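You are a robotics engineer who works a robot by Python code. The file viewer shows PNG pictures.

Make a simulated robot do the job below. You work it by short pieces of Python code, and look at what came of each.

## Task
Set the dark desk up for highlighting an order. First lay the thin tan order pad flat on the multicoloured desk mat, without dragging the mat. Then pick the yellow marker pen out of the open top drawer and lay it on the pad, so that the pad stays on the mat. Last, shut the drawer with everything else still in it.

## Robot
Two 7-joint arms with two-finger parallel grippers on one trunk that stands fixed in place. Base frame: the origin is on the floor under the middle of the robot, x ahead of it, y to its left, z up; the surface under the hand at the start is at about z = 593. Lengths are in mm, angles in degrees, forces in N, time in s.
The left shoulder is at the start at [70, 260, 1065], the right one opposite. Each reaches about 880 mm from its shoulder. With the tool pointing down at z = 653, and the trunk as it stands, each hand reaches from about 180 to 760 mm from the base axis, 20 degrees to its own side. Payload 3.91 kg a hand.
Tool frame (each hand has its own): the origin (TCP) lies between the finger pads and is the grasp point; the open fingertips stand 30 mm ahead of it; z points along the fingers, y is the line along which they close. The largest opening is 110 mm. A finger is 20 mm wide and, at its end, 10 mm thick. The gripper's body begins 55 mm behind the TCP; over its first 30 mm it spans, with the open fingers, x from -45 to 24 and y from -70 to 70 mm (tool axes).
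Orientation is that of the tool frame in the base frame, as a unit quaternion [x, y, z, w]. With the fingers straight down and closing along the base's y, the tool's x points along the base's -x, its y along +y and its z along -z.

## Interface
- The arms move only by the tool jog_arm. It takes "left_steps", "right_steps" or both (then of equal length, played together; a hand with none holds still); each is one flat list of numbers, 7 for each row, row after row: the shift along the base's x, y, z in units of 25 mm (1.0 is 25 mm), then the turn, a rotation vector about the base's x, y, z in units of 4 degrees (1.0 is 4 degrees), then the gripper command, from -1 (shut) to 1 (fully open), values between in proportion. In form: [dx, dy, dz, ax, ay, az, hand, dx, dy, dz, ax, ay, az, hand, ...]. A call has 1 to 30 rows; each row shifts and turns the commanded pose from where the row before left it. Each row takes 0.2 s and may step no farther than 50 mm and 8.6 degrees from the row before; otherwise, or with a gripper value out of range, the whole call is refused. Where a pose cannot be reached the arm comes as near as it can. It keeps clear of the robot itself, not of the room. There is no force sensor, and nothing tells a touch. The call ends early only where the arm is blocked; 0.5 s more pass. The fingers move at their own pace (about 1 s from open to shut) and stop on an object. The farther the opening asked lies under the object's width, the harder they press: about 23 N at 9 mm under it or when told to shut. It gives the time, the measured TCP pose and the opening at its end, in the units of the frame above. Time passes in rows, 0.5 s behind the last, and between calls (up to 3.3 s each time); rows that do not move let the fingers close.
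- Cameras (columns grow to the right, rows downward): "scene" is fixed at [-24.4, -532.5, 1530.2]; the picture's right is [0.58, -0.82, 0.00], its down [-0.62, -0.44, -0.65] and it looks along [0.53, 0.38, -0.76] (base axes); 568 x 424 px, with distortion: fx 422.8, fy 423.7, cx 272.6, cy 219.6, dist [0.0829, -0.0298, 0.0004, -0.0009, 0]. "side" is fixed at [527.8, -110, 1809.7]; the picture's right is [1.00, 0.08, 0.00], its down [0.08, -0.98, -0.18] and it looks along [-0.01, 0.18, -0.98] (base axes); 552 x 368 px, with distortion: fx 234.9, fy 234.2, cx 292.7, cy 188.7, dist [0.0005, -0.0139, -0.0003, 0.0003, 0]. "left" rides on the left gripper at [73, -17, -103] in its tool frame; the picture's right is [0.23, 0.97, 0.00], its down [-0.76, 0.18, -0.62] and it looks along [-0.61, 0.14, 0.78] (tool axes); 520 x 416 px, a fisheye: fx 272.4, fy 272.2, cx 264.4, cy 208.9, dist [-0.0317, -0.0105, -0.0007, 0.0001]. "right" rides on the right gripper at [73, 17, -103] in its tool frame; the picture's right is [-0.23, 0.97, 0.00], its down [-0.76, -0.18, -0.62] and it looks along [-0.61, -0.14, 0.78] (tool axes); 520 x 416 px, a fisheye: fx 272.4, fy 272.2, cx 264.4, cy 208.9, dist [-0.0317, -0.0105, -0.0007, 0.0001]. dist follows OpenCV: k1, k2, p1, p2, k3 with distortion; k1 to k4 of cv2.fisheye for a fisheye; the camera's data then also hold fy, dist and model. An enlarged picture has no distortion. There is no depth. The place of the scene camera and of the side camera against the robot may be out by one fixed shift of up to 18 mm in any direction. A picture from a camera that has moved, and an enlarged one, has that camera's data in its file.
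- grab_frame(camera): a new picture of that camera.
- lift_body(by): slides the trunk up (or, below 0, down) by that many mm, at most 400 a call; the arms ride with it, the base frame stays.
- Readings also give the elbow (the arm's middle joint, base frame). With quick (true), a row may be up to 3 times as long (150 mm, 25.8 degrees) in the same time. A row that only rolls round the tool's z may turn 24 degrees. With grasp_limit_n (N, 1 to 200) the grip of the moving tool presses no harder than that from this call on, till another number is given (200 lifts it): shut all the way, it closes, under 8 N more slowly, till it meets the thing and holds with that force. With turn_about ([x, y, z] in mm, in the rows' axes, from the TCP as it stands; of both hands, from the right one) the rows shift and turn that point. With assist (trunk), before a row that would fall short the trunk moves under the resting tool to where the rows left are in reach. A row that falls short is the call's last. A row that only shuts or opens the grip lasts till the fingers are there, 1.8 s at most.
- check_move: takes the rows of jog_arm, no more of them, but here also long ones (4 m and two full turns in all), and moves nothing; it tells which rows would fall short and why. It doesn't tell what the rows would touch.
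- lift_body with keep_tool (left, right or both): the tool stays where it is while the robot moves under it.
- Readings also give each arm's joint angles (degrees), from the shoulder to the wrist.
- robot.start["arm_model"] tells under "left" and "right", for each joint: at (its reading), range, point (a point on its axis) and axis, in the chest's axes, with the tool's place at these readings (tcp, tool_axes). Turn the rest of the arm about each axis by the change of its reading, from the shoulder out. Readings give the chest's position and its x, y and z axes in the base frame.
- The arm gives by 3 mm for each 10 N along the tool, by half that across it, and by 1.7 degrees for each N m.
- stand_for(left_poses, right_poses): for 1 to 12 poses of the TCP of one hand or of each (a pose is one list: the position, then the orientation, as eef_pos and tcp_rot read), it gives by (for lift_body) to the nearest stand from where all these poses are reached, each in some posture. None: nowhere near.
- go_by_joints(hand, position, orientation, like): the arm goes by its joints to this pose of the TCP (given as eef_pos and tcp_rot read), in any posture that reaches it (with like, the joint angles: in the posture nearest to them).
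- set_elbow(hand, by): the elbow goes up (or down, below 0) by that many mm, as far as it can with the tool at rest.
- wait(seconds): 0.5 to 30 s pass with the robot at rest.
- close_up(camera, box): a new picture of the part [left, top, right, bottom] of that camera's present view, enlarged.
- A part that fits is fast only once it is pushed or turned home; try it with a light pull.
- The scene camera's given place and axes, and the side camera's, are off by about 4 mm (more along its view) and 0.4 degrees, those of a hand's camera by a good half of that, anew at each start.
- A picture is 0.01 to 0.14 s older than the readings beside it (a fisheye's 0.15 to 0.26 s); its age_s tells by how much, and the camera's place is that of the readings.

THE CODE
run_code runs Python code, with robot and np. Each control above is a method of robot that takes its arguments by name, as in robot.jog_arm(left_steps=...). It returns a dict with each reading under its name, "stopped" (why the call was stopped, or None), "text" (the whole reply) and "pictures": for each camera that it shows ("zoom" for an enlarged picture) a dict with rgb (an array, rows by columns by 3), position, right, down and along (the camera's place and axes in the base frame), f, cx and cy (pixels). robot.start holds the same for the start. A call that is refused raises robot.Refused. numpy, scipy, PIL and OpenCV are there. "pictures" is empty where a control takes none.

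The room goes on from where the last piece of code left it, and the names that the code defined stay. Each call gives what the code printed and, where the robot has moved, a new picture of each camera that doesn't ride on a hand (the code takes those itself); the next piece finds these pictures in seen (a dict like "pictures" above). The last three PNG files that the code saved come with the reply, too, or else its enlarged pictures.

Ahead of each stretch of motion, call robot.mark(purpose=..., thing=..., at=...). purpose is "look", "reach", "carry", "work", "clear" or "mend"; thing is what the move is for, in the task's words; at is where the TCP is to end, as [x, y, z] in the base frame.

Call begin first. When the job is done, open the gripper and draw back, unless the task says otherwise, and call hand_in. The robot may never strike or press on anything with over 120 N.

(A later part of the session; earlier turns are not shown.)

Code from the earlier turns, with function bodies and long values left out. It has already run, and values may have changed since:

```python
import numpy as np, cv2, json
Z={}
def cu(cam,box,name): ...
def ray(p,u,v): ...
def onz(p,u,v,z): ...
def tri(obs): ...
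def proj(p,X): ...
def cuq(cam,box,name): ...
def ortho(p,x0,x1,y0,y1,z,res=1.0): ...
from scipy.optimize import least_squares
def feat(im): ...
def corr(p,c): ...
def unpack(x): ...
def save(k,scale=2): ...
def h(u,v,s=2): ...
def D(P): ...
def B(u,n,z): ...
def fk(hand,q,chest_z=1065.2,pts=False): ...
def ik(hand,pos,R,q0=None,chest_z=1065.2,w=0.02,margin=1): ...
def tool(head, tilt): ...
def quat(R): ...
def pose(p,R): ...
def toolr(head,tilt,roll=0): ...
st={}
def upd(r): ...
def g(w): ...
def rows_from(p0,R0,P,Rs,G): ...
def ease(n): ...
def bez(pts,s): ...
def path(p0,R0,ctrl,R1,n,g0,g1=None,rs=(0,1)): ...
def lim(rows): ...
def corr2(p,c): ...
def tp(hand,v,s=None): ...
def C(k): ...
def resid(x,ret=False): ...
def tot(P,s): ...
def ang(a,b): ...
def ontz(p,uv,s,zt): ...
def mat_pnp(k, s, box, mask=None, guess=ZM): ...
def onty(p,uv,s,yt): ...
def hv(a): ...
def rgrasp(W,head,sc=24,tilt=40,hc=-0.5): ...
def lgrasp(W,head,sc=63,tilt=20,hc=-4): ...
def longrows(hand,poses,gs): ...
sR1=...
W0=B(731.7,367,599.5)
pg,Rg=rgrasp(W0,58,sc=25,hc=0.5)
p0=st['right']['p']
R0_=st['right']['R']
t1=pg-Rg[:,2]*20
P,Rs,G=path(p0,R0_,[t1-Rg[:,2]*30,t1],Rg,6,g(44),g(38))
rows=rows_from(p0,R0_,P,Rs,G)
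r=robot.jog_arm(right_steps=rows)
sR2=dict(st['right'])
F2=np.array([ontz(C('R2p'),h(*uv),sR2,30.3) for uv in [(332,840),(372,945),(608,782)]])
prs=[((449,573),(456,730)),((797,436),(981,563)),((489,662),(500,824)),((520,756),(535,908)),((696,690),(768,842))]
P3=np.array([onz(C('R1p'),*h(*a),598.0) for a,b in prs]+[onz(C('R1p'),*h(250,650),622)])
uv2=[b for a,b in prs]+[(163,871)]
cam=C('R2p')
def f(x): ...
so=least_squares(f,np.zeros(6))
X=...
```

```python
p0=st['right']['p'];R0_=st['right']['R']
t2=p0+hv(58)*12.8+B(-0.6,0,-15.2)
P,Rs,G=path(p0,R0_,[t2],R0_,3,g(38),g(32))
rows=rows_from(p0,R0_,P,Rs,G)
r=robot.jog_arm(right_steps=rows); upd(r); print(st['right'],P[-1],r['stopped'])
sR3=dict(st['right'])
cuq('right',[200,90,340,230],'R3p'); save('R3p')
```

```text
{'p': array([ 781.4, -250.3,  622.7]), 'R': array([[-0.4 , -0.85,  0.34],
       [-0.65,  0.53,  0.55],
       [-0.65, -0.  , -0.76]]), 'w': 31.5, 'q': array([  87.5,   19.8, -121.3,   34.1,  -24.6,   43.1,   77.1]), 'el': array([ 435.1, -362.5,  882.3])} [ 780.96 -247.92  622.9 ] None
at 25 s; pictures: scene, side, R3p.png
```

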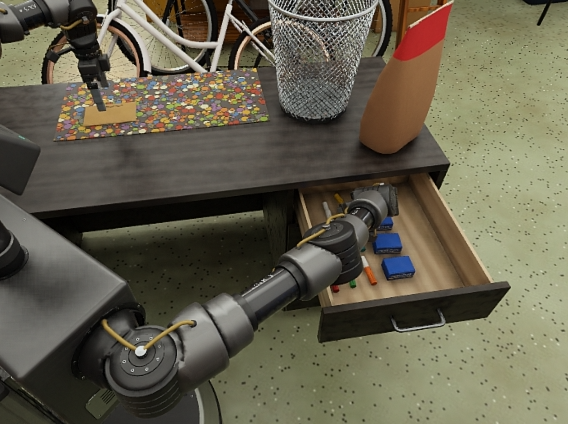

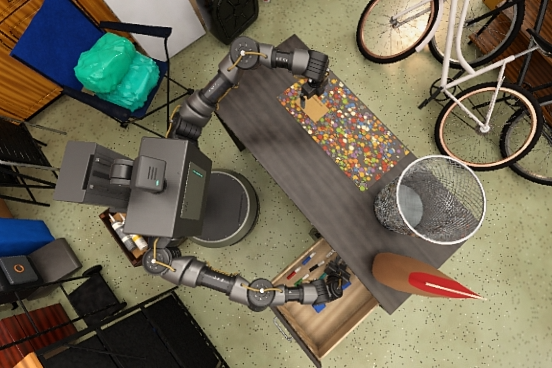

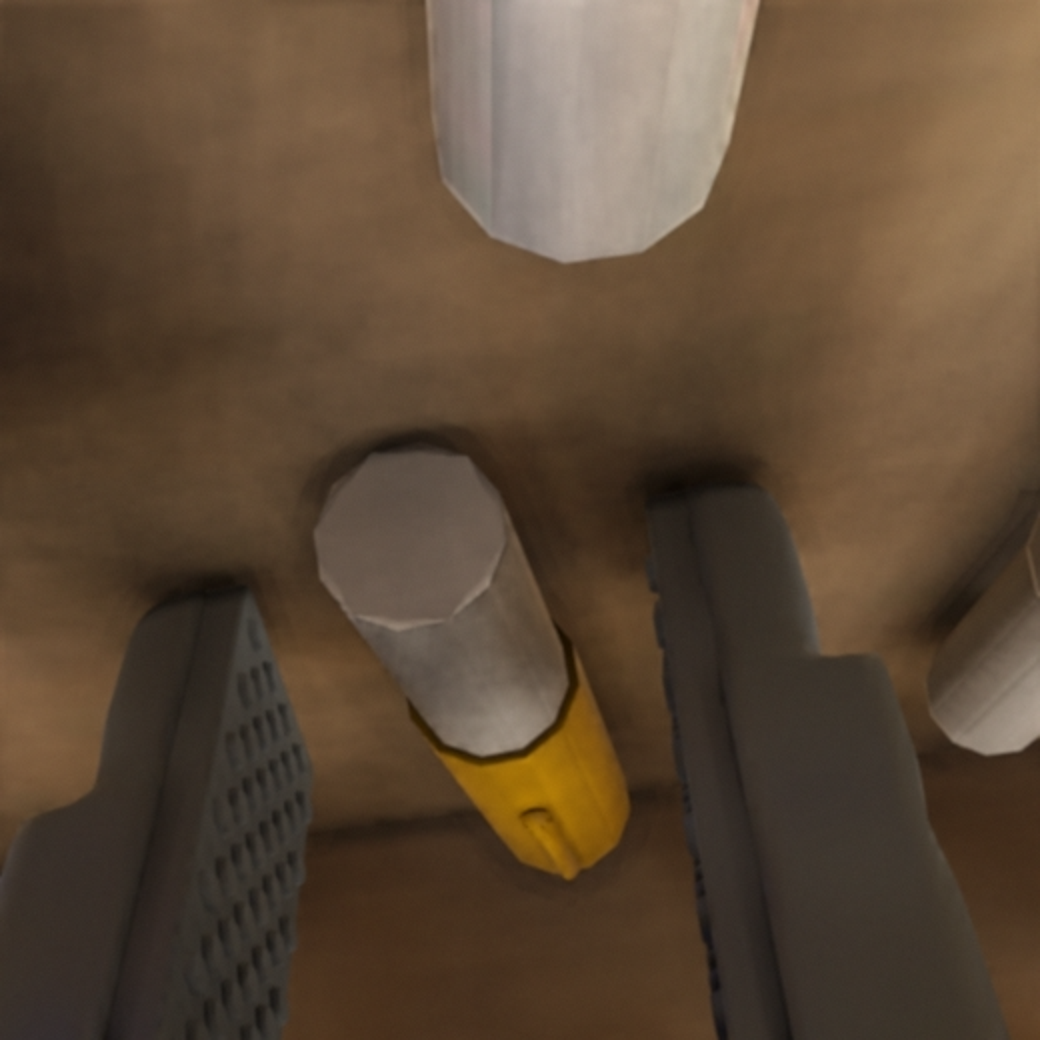

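```python
r=robot.jog_arm(right_steps=[0,0,0,0,0,0,-1, 0,0,0,0,0,0,-1],grasp_limit_n=22); upd(r); print(st['right'],r['stopped'],r['clock'])
sR4=dict(st['right'])
cuq('right',[200,90,340,230],'R4p'); save('R4p')
```

```text
{'p': array([ 780.3, -247.7,  622.3]), 'R': array([[-0.4 , -0.85,  0.34],
       [-0.65,  0.53,  0.55],
       [-0.65, -0.  , -0.76]]), 'w': 12.7, 'q': array([  87.6,   20. , -121.1,   34.8,  -24.7,   42.6,   77.1]), 'el': array([ 434.5, -363.6,  881.6])} None 26.4
at 26 s; pictures: scene, side, R4p.png
```

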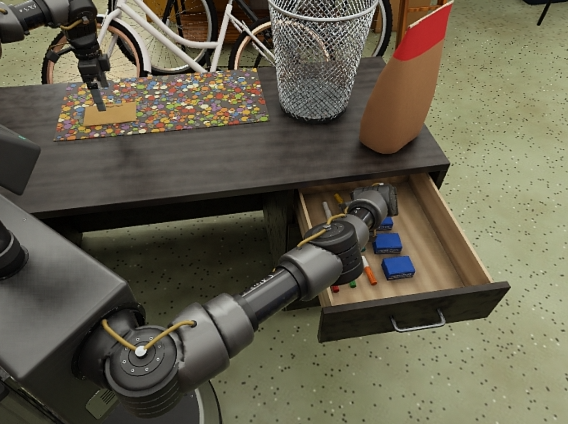

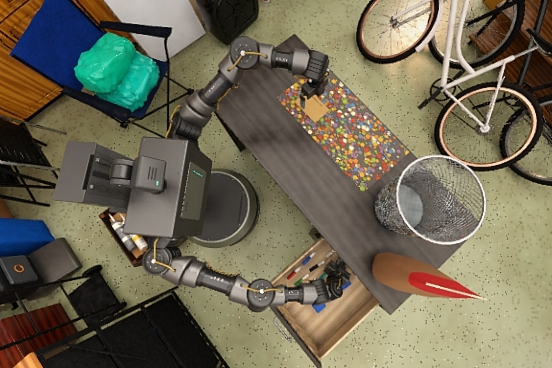

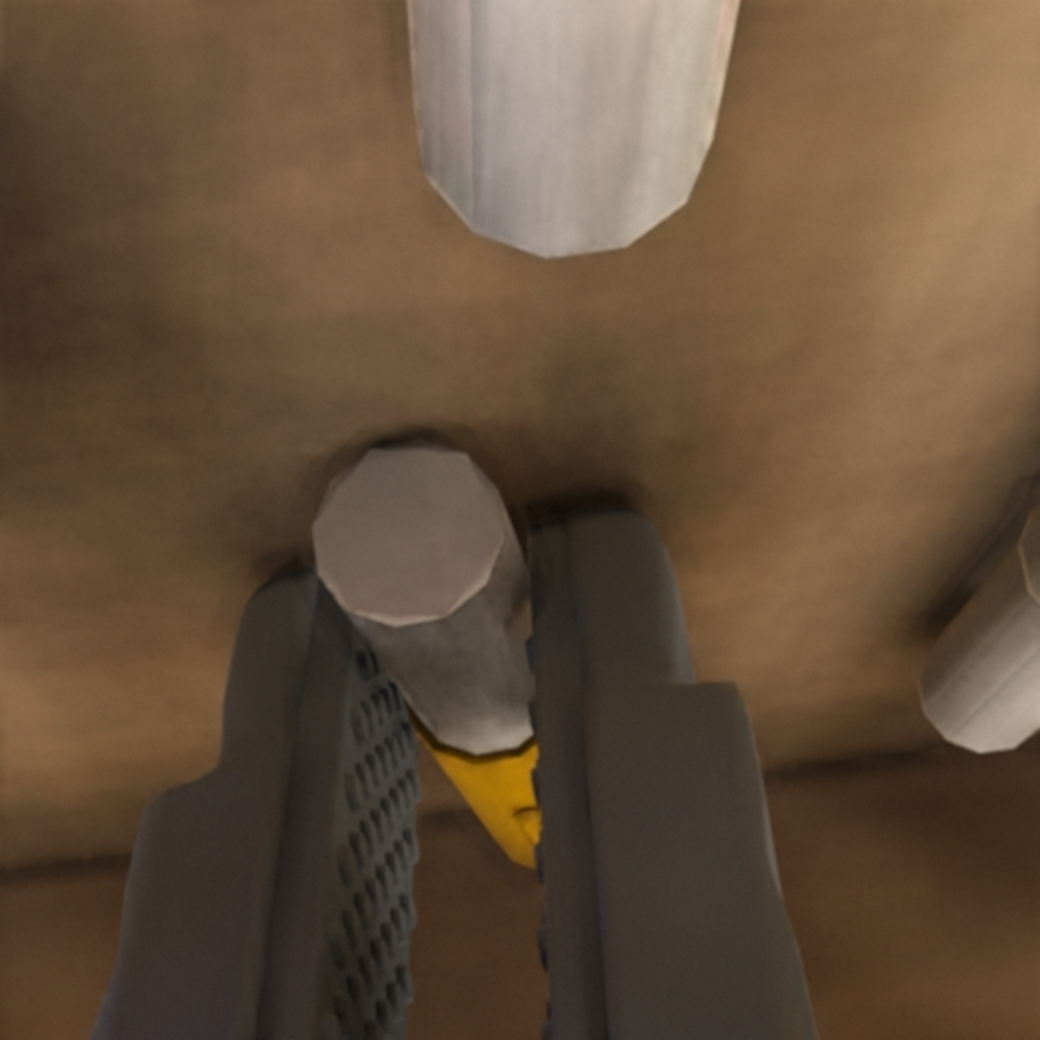

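```python
HH=80; WH=np.array([490,125,808.]); pr,Rr=rgrasp(WH,HH,sc=25,hc=0.5)
robot.mark(purpose='carry',thing='yellow marker pen',at=[float(x) for x in pr])
p0=st['right']['p'];R0_=st['right']['R']
t3=p0-hv(58)*125+[0,0,105]
P,Rs,G=path(p0,R0_,[p0-hv(58)*15+[0,0,35],p0-hv(58)*105+[0,0,55],t3],R0_,9,-1)
for p in P: print(D(p+(B(713,452,606)-p0)),end=' ')
rows=rows_from(p0,R0_,P,Rs,G); print(lim(rows))
r=robot.jog_arm(right_steps=rows); upd(r); print(st['right'],P[-1],r['stopped'])
sR5=dict(st['right'])
cuq('right',[140,0,400,260],'R5p'); save('R5p')
```

```text
[714.12 447.06 614.25] [716.62 435.99 625.23] [720.4  419.27 637.01] [724.98 399.04 649.22] [729.76 377.9  662.07] [734.13 358.59 675.73] [737.52 343.58 689.71] [739.62 334.3  702.32] [740.58 330.08 711.  ] (9, np.float64(25.2), np.float64(0.0))
{'p': array([ 715.3, -355.2,  728.4]), 'R': array([[-0.4 , -0.85,  0.34],
       [-0.65,  0.53,  0.55],
       [-0.65, -0.  , -0.76]]), 'w': 12.7, 'q': array([ 104.5,   40.9, -123.2,   61.8,  -32.4,   39.5,   74.2]), 'el': array([ 365.2, -491. ,  974.6])} [ 714.06 -353.71  727.3 ] None
at 29 s; pictures: scene, side, R5p.png
```

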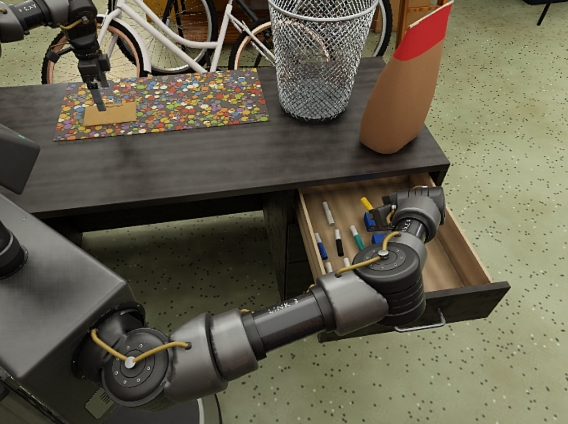

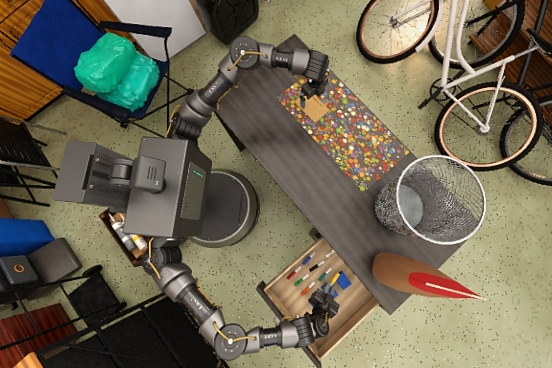

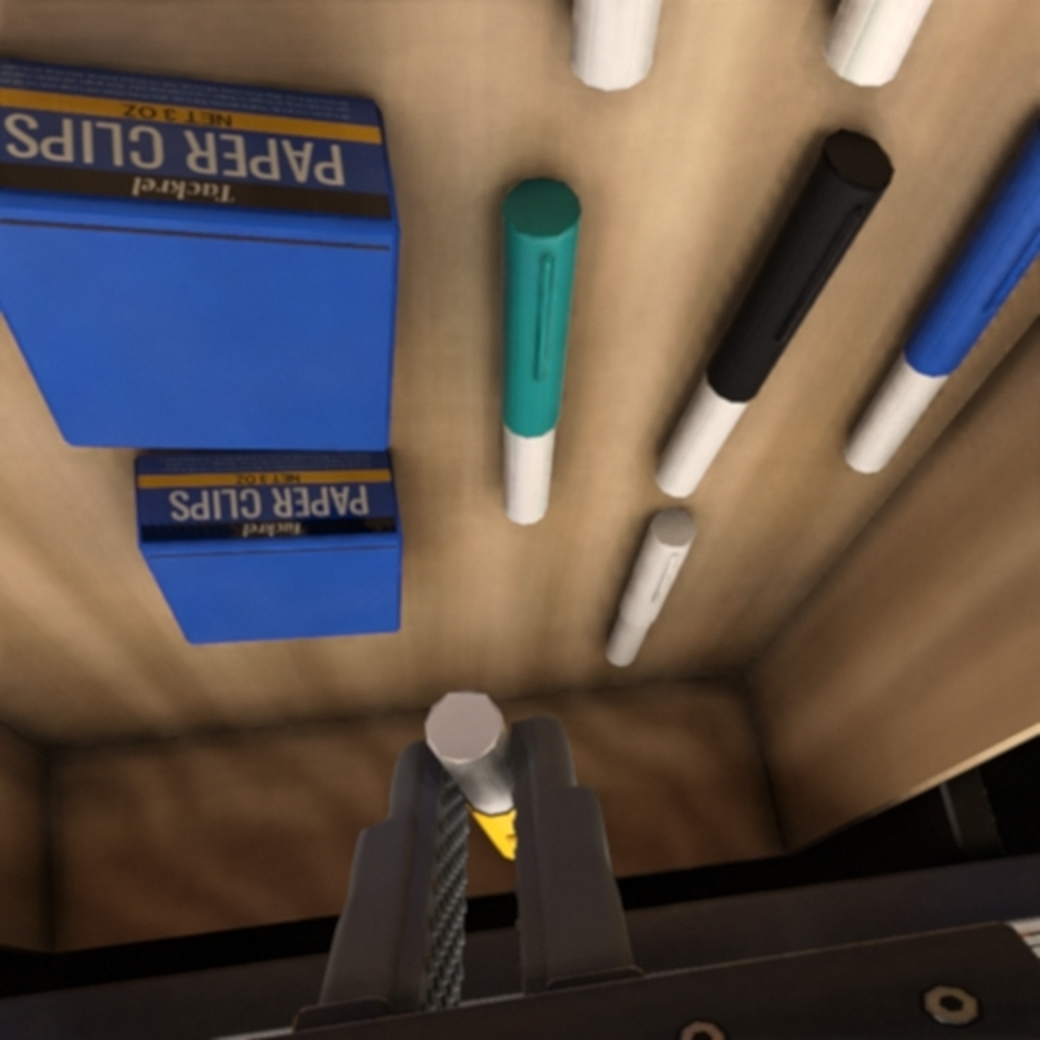

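```python
pl,Rl=lgrasp(WH,HH,sc=62); wl=pl-Rl[:,2]*45+hv(HH)*8
p0=st['right']['p'];R0_=st['right']['R']
N=20
P,Rs,G=path(p0,R0_,[p0+[0,0,150],B(560,290,850),B(300,360,835),pr],Rr,N,-1,rs=(0.15,1))
pen_t=R0_.T@(B(740.6,330,704)-p0)
for p,R in zip(P,Rs): print(D(p+R@pen_t).round(),end=' ')
rr=rows_from(p0,R0_,P,Rs,G)
l0=st['left']['p'];LR0=st['left']['R']
PL,RL,GL=path(l0,LR0,[l0+[-10,-60,45],wl+[0,70,20],wl],Rl,N,1,g(44))
ll=rows_from(l0,LR0,PL,RL,GL); print(lim(rr),lim(ll))
ck=robot.check_move(right_steps=rr,left_steps=ll)['text']; print(ck)
if ck.startswith('every'):
    r=robot.jog_arm(right_steps=rr,left_steps=ll); upd(r); print(r['text'],P[-1],PL[-1])
    sR6=dict(st['right']); sL9=dict(st['left'])
    cuq('left',[150,20,380,250],'L9p'); save('L9p')
    cuq('right',[160,50,360,250],'R6p'); save('R6p')
    cuq('scene',[120,60,260,180],'s12'); save('s12')
```

```text
[740. 330. 717.] [737. 331. 734.] [729. 332. 755.] [712. 336. 776.] [687. 341. 793.] [654. 347. 805.] [617. 355. 813.] [577. 364. 817.] [536. 374. 820.] [494. 384. 820.] [452. 395. 820.] [412. 406. 818.] [373. 419. 817.] [337. 431. 815.] [304. 444. 813.] [275. 457. 811.] [251. 470. 809.] [233. 483. 808.] [219. 495. 807.] [211. 505. 807.] (20, np.float64(41.2), np.float64(1.8)) (20, np.float64(19.6), np.float64(4.0))
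every row is in reach
clock: 33.1
left_eef_pos: [506.5, 220.9, 874.6]
left_tcp_rot: [0.756, 0.631, -0.133, 0.11]
left_gripper_width: 44.5
left_joint angles: [133.4, 36.0, -119.4, 101.7, -61.1, 44.3, 61.9]
left_elbow: [313.6, 459.2, 1124.5]
right_eef_pos: [492.5, 130.8, 829.7]
right_tcp_rot: [-0.602, 0.723, 0.218, 0.26]
right_gripper_width: 12.7
right_joint angles: [116.3, 5.7, -103.7, 100.2, -35.7, 9.3, 116.5]
right_elbow: [413.7, -267.1, 1075.6]
left joints allow a turn about the tool's z of: [240.0, -110.0]
right joints allow a turn about the tool's z of: [60.0, -310.0]
trunk travel left (down, up): [-425.0, 515.0]
chest position: [-0.9, -0.2, 915.0]
chest axes: [[1.0, 0.0, -0.0001], [0.0, 1.0, -0.0001], [0.0001, 0.0001, 1.0]] [490.99 130.63 831.48] [506.61 219.2  874.48]
at 33 s; pictures: scene, side, L9p.png, R6p.png, s12.png
```

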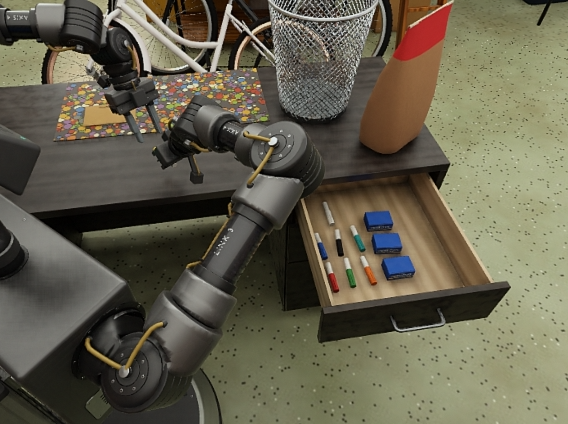

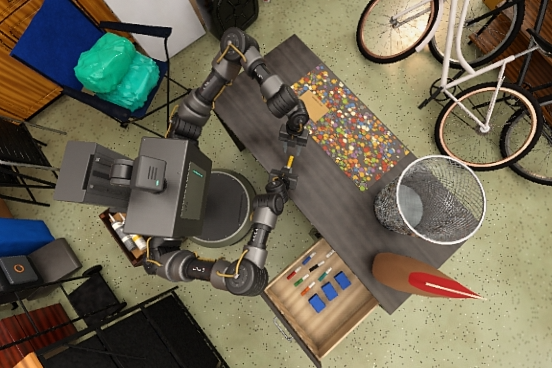

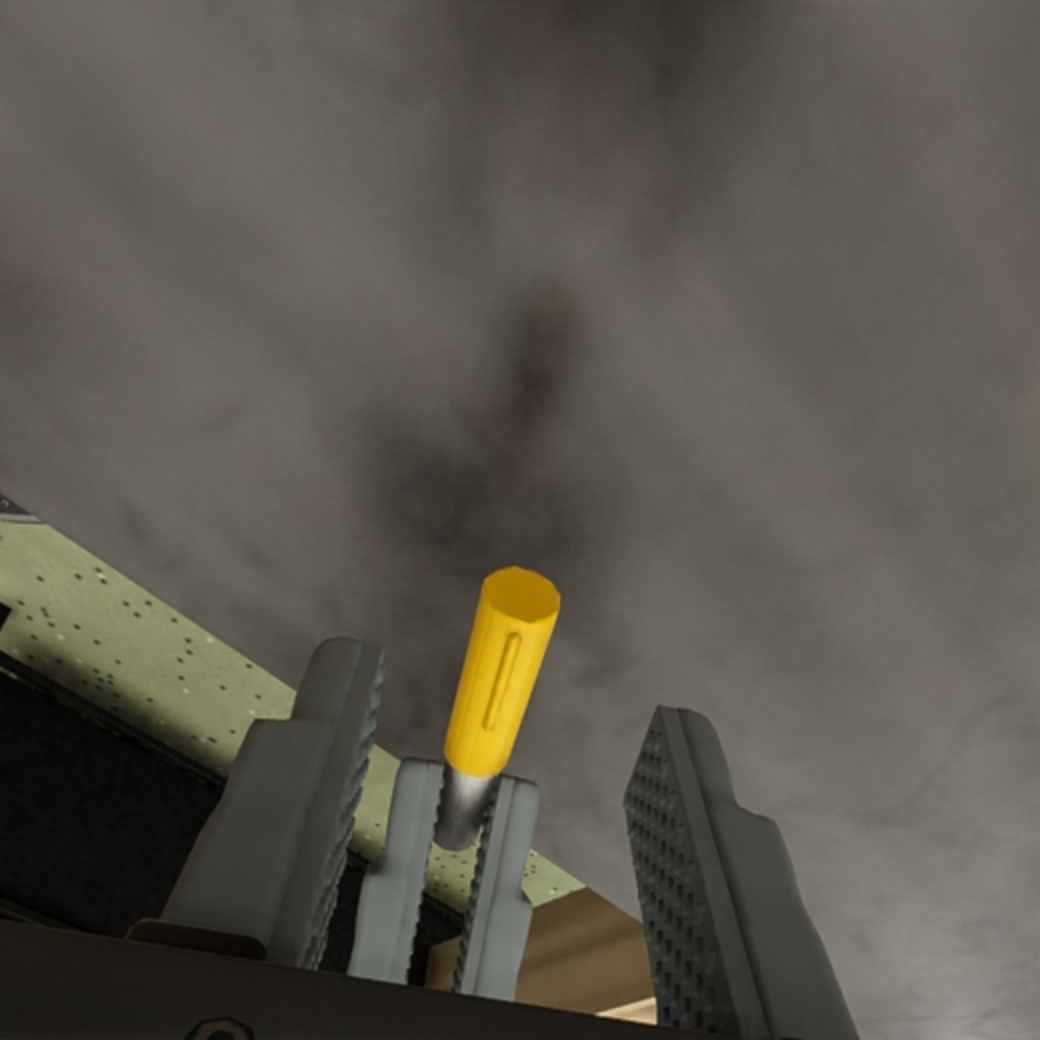

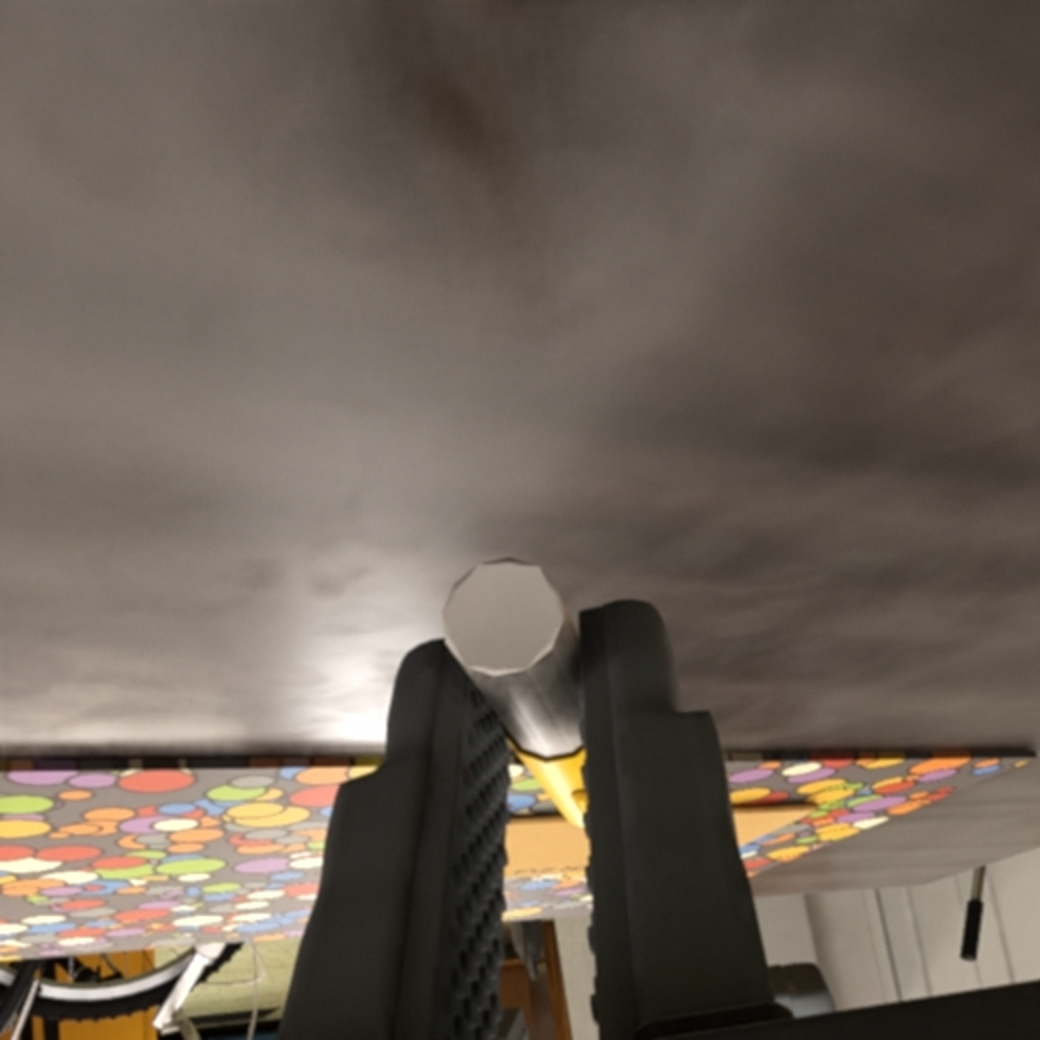

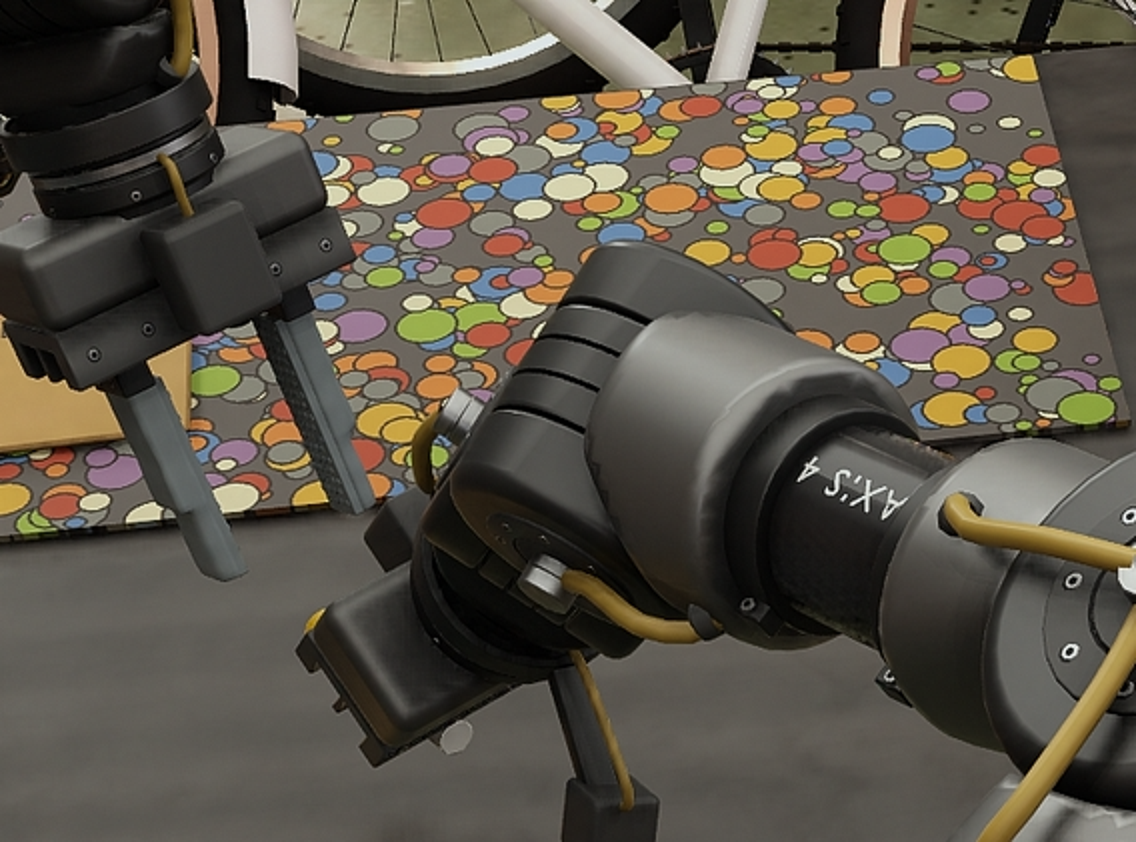

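```python
FL=np.array([ontz(C('L9p'),h(*uv),sL9,30.3) for uv in [(383,647),(659,707),(624,801)]]); print(FL)
Wt=sR4['R'].T@(B(731.9,366.2,598)-sR4['p']); Et=sR4['R'].T@(B(712.8,450.5,598.5)-sR4['p'])
print('pen by right', tp('right',Wt,sR6),tp('right',Et,sR6))
cam=C('L9p')
for z in [804,808,812]:
    e=onz(cam,*h(521,594),z); j=onz(cam,*h(474,751),z); w=onz(cam,*h(459,829),z)
    print(z,e,j,w,ang(w,e),ang(j,e),'dia',39.5*((e-cam['position'])@cam['along'])/cam['f'])
print(tri([(cam,*h(521,594)),(C('s12'),*h(321,625))]),tri([(cam,*h(459,829)),(C('s12'),*h(456,737))]))
print('left tips in scene',tri([(cam,*h(624,801)),(C('s12'),*h(357,514))]), tp('left',(-9,23,30),sL9))
cuq('right',[200,150,330,280],'R6q'); save('R6q')
cuq('side',[265,130,320,195],'t12'); save('t12')
```

```text
[[  8.6  -24.52  30.3 ]
 [  8.21  22.23  30.3 ]
 [-11.35  22.12  30.3 ]]
pen by right [492.56 122.66 805.47] [508.61 207.6  805.08]
804 [502.18 201.99 804.  ] [492.27 151.08 804.  ] [487.78 116.03 804.  ] (80.5, 87.2) (79.0, 51.9) dia 16.056877347331845
808 [502.33 205.47 808.  ] [492.7  155.95 808.  ] [488.34 121.87 808.  ] (80.5, 84.8) (79.0, 50.4) dia 15.615219077464673
812 [502.49 208.94 812.  ] [493.13 160.83 812.  ] [488.89 127.7  812.  ] (80.5, 82.4) (79.0, 49.0) dia 15.173560807597493
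(array([503.43, 205.63, 809.01]), [1.1972799825384854, 1.1972799825386071]) (array([488.76, 122.14, 808.43]), [0.4354606102113078, 0.4354606102113074])
left tips in scene (array([525.1 , 196.43, 850.51]), [0.7757535530767633, 0.7757535530767721]) [525.75 198.42 849.41]
at 33 s; pictures: R6q.png, t12.png
```

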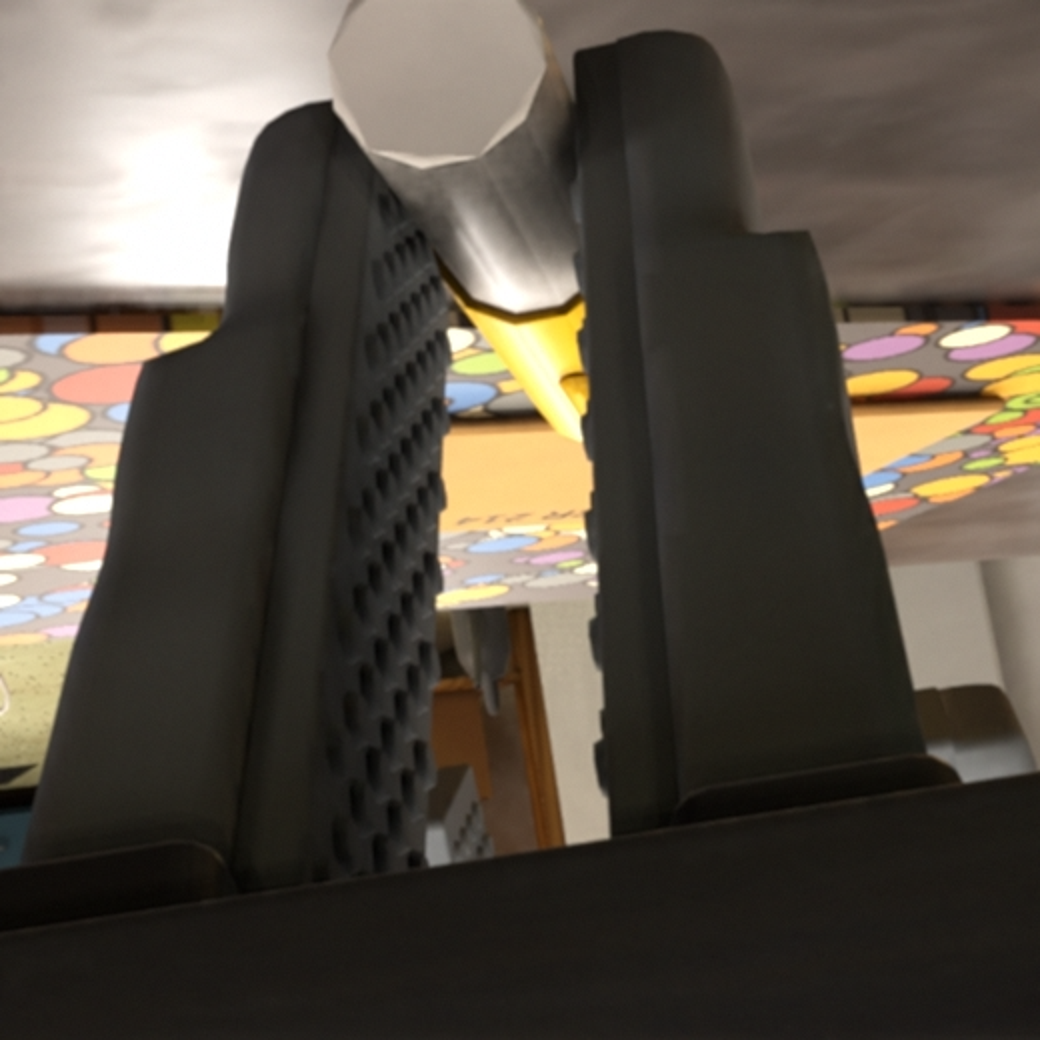

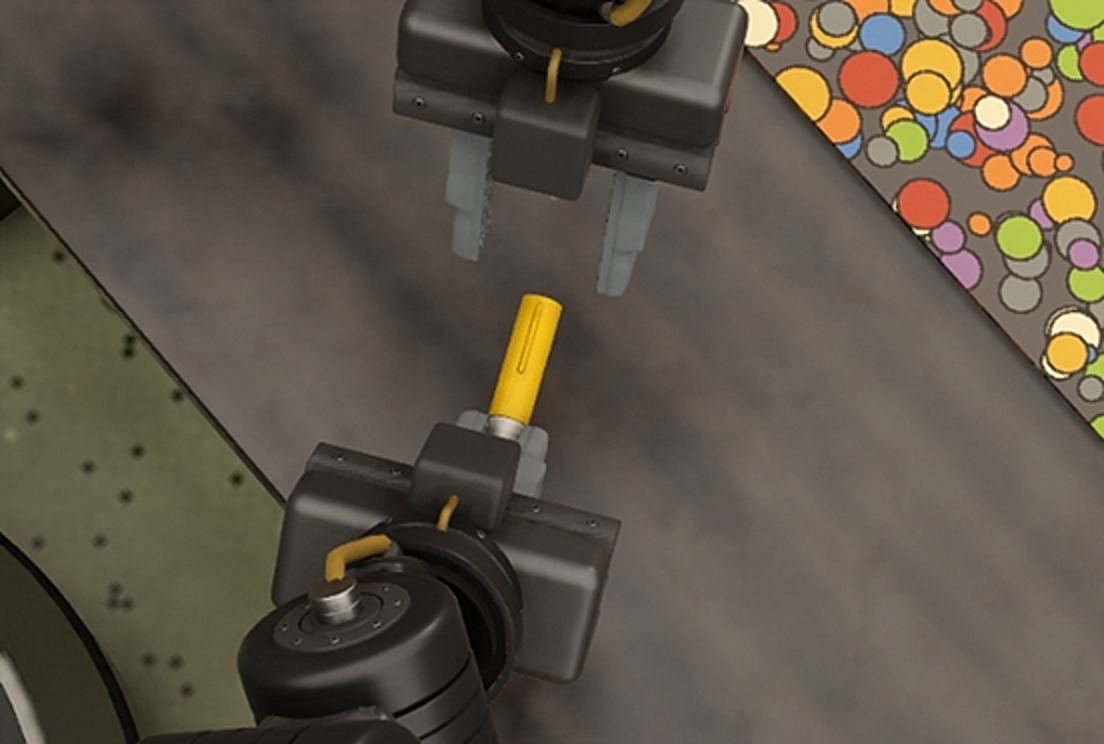

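```python
Wn=np.array([488.5,122,808.2]); hd=80.2
Rl=st['left']['R']
tipc=Wn+hv(hd)*62+[0,0,-3.4]
pl=tipc-Rl@np.array([-1.3,-1.2,30.3]); print(pl)
robot.mark(purpose='reach',thing='yellow marker pen (from the right hand)',at=[float(x) for x in pl])
l0=st['left']['p']
PL,RL,GL=path(l0,Rl,[pl-Rl[:,2]*18,pl],Rl,5,g(44),g(32))
ll=rows_from(l0,Rl,PL,RL,GL)
ck=robot.check_move(left_steps=ll)['text']; print(ck)
r=robot.jog_arm(left_steps=ll); upd(r); print(st['left'],st['right']['p'],st['right']['w'],r['stopped'])
sL10=dict(st['left'])
cuq('left',[190,70,340,220],'L10p'); save('L10p')
cuq('right',[200,130,330,260],'R7q'); save('R7q')
```

```text
[502.34 194.21 832.85]
every row is in reach
{'p': array([503. , 193.3, 832.4]), 'R': array([[ 0.17,  0.98, -0.06],
       [ 0.92, -0.18, -0.33],
       [-0.34, -0.  , -0.94]]), 'w': 32.2, 'q': array([ 128.4,   34.8, -118.2,  105.8,  -56.4,   37.9,   67.6]), 'el': array([ 334.4,  452.6, 1104.7])} [492.8 131.2 829.2] 12.7 None
at 35 s; pictures: scene, side, L10p.png, R7q.png
```

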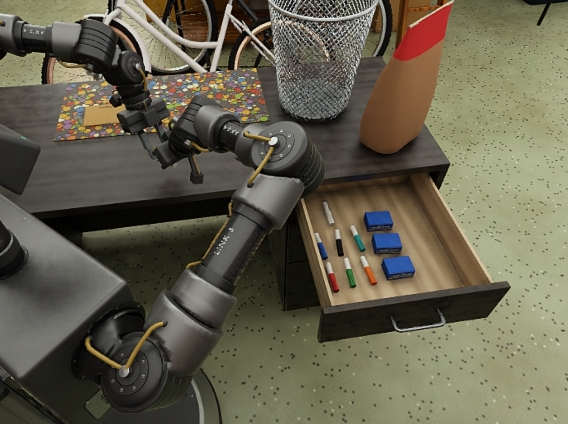

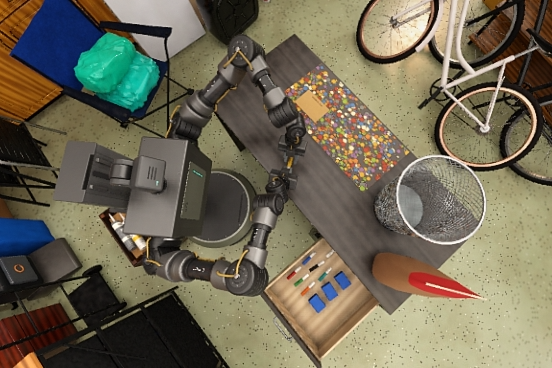

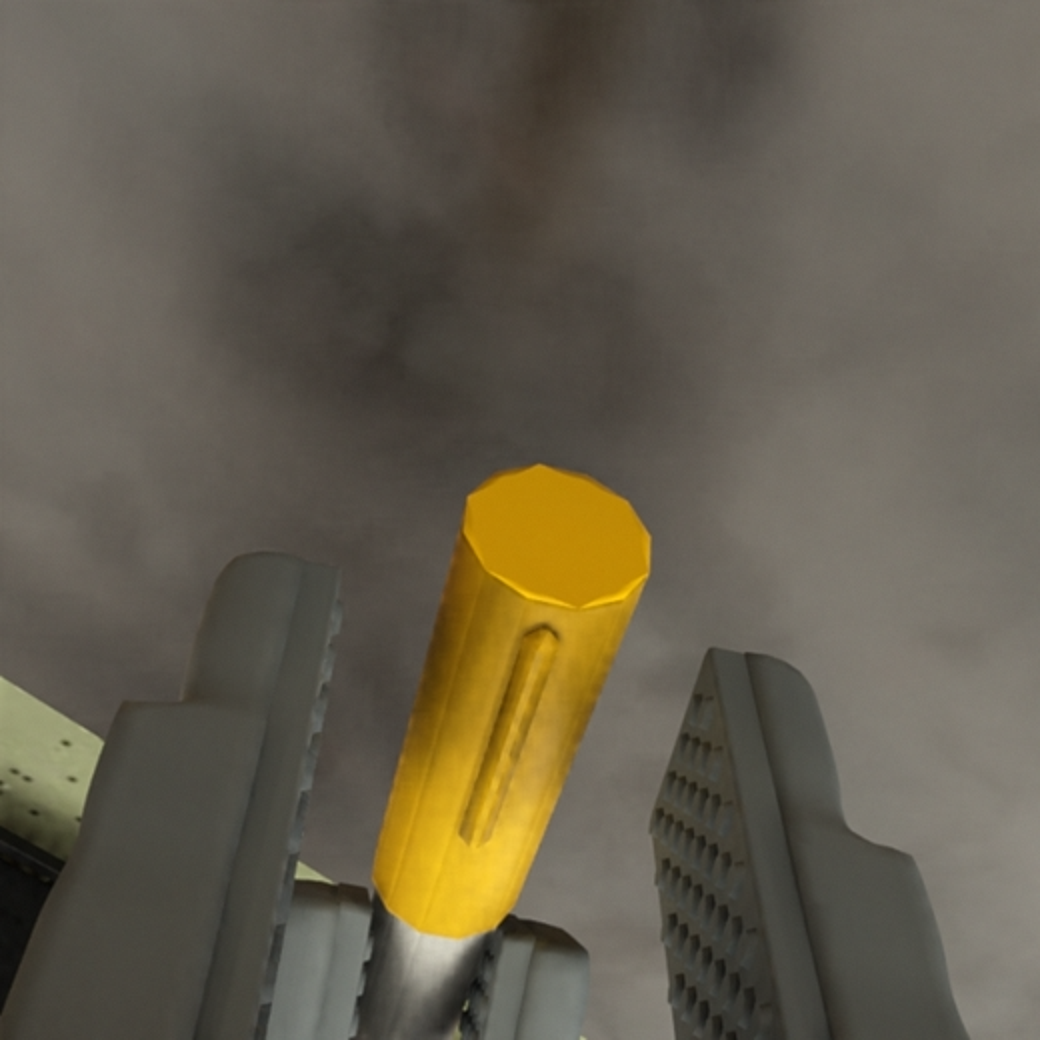

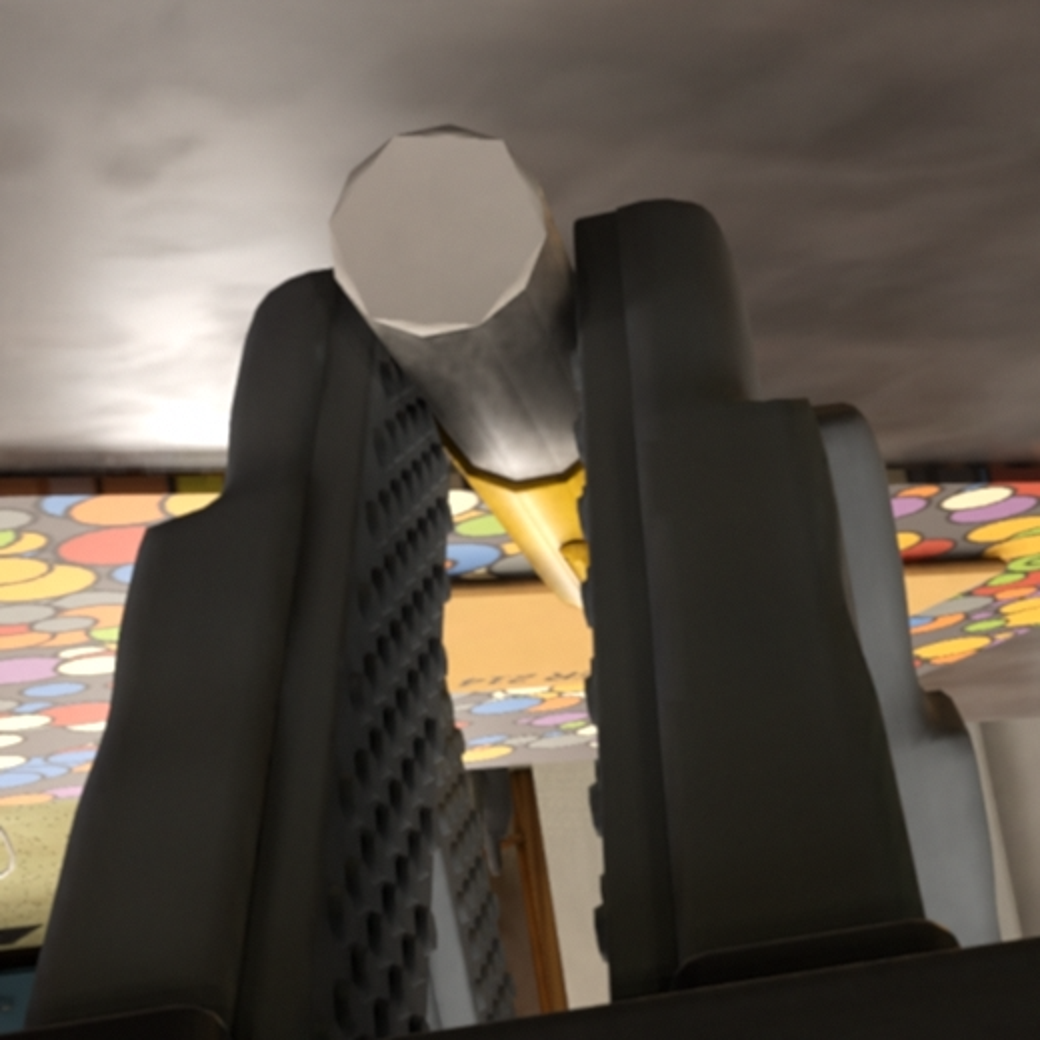

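```python
cam=C('L10p')
FL=np.array([ontz(cam,h(*uv),sL10,30.3) for uv in [(340,568),(710,649),(649,831)]]); print(FL)
print(tri([(cam,*h(557,537)),(C('L9p'),*h(521,594))]))
for z in [806,808,810]:
    e=onz(cam,*h(557,537),z); j=onz(cam,*h(447,885),z)
    print(z,tot(e,sL10),tot(j,sL10),ang(j,e),'dia',94*((e-cam['position'])@cam['along'])/cam['f'])
print('low corner z',tp('left',[FL[1,0]+0.7,0,30.3],sL10))
# right camera: left fingertip against the pen's axis
o,d=ray(C('R7q'),*h(835,404)); t=(183+9-o[1])/d[1]; print('left low corner by right cam',o+d*t,'pen by right',tp('right',Et,st['right']))
```

```text
[[  7.61 -18.36  30.3 ]
 [  7.39  16.3   30.3 ]
 [-13.35  16.38  30.3 ]]
(array([503.16, 212.86, 816.11]), [0.5686711076573984, 0.5686711076573904])
806 [18.67 -1.31 21.32] [-30.76  -0.98  39.2 ] (79.89, 52.6) dia 15.534581044469238
808 [19.74 -1.64 18.81] [-28.73  -1.31  36.34] (79.89, 51.5) dia 15.23065727057933
810 [20.81 -1.96 16.3 ] [-26.69  -1.64  33.47] (79.89, 50.5) dia 14.926733496689426
low corner z [502.48 190.65 801.15]
left low corner by right cam [477.95 192.   802.86] pen by right [508.91 208.   804.58]
at 35 s; pictures: none, as the robot has not moved
```

```python
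r=robot.jog_arm(left_steps=[0,0,-1.0/25,0,0,0,-1, 0,0,0,0,0,0,-1, 0,0,0,0,0,0,-1],grasp_limit_n=22); upd(r); print(st['left'],st['right']['p'],st['right']['w'],r['stopped'])
sL11=dict(st['left'])
cuq('left',[190,70,340,220],'L11p'); save('L11p')
cuq('scene',[255,170,335,325],'s13'); save('s13')
cuq('scene',[370,285,470,345],'s14'); save('s14')
```

```text
{'p': array([503.4, 192.7, 832.7]), 'R': array([[ 0.17,  0.98, -0.06],
       [ 0.92, -0.18, -0.34],
       [-0.34,  0.  , -0.94]]), 'w': 14.5, 'q': array([ 128.2,   34.9, -118.2,  105.9,  -56.4,   37.7,   67.6]), 'el': array([ 333.3,  455.8, 1107.5])} [490.7 129.2 829.4] 12.7 None
at 35 s; pictures: scene, side, L11p.png, s13.png, s14.png
```

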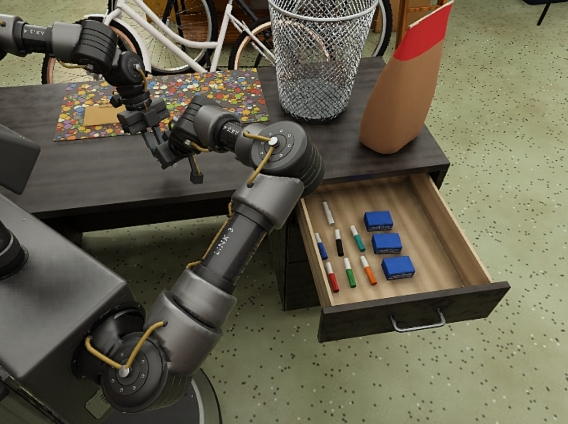

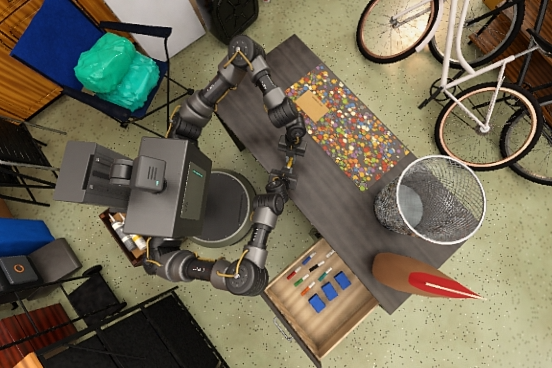

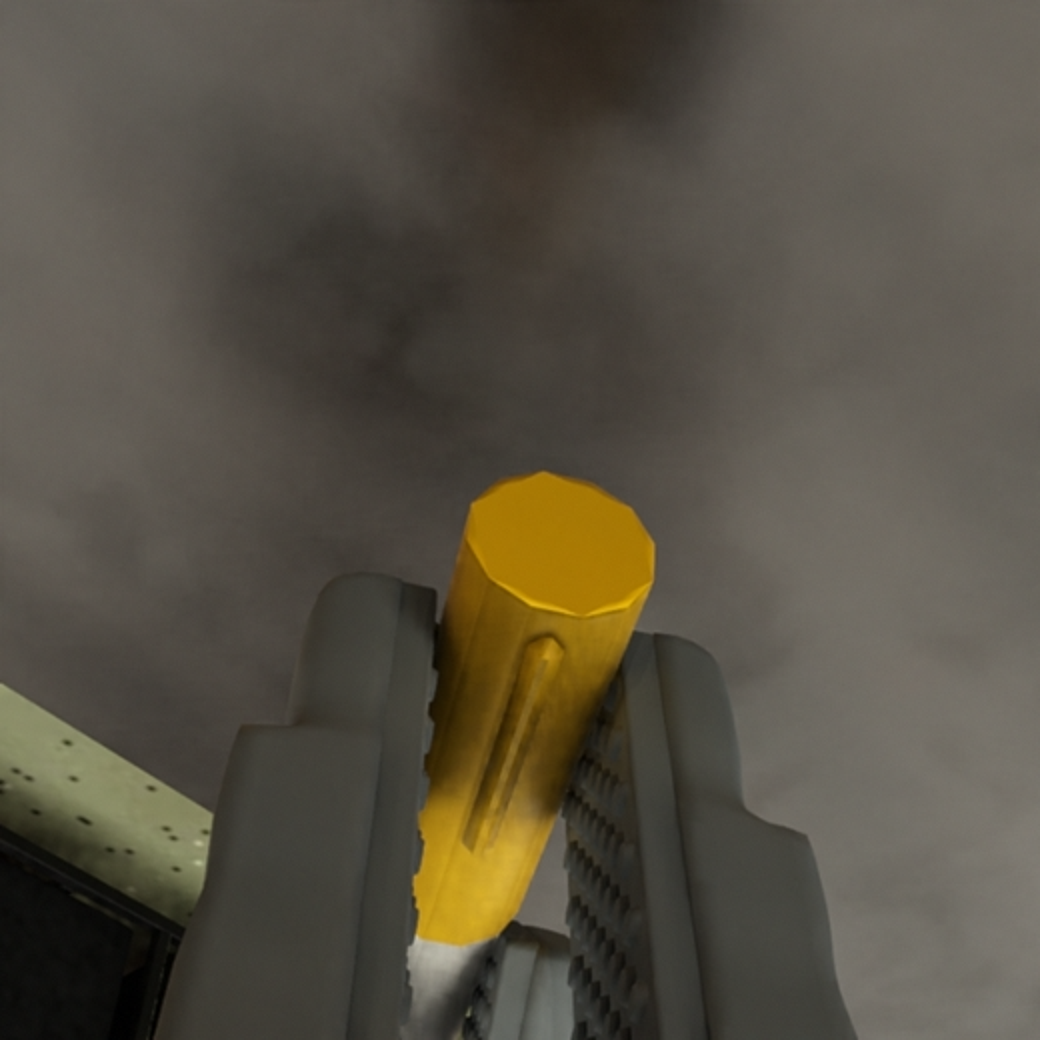

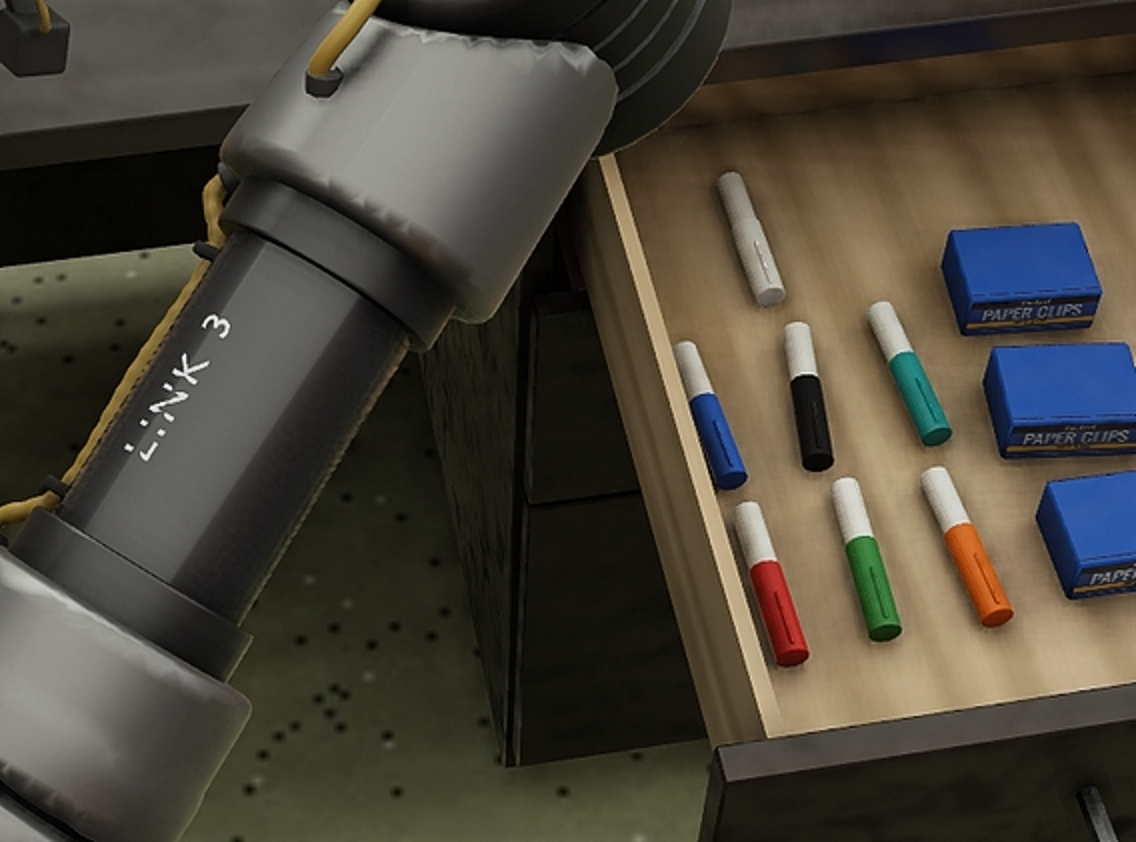

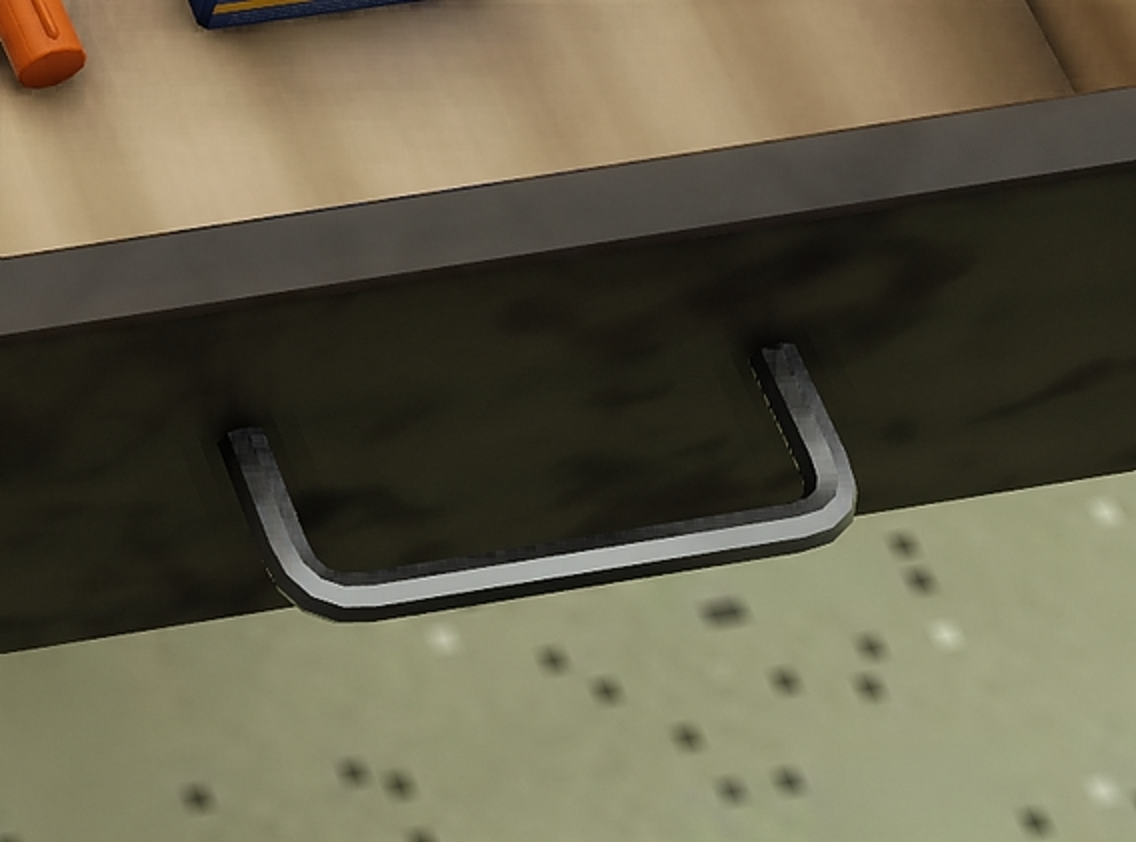

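```python
cuq('side',[130,230,340,368],'t14'); save('t14')
cuq('side',[250,270,335,368],'t15'); save('t15')
cuq('scene',[305,270,525,350],'s15'); save('s15')
```

```text
at 35 s; pictures: t14.png, t15.png, s15.png
```

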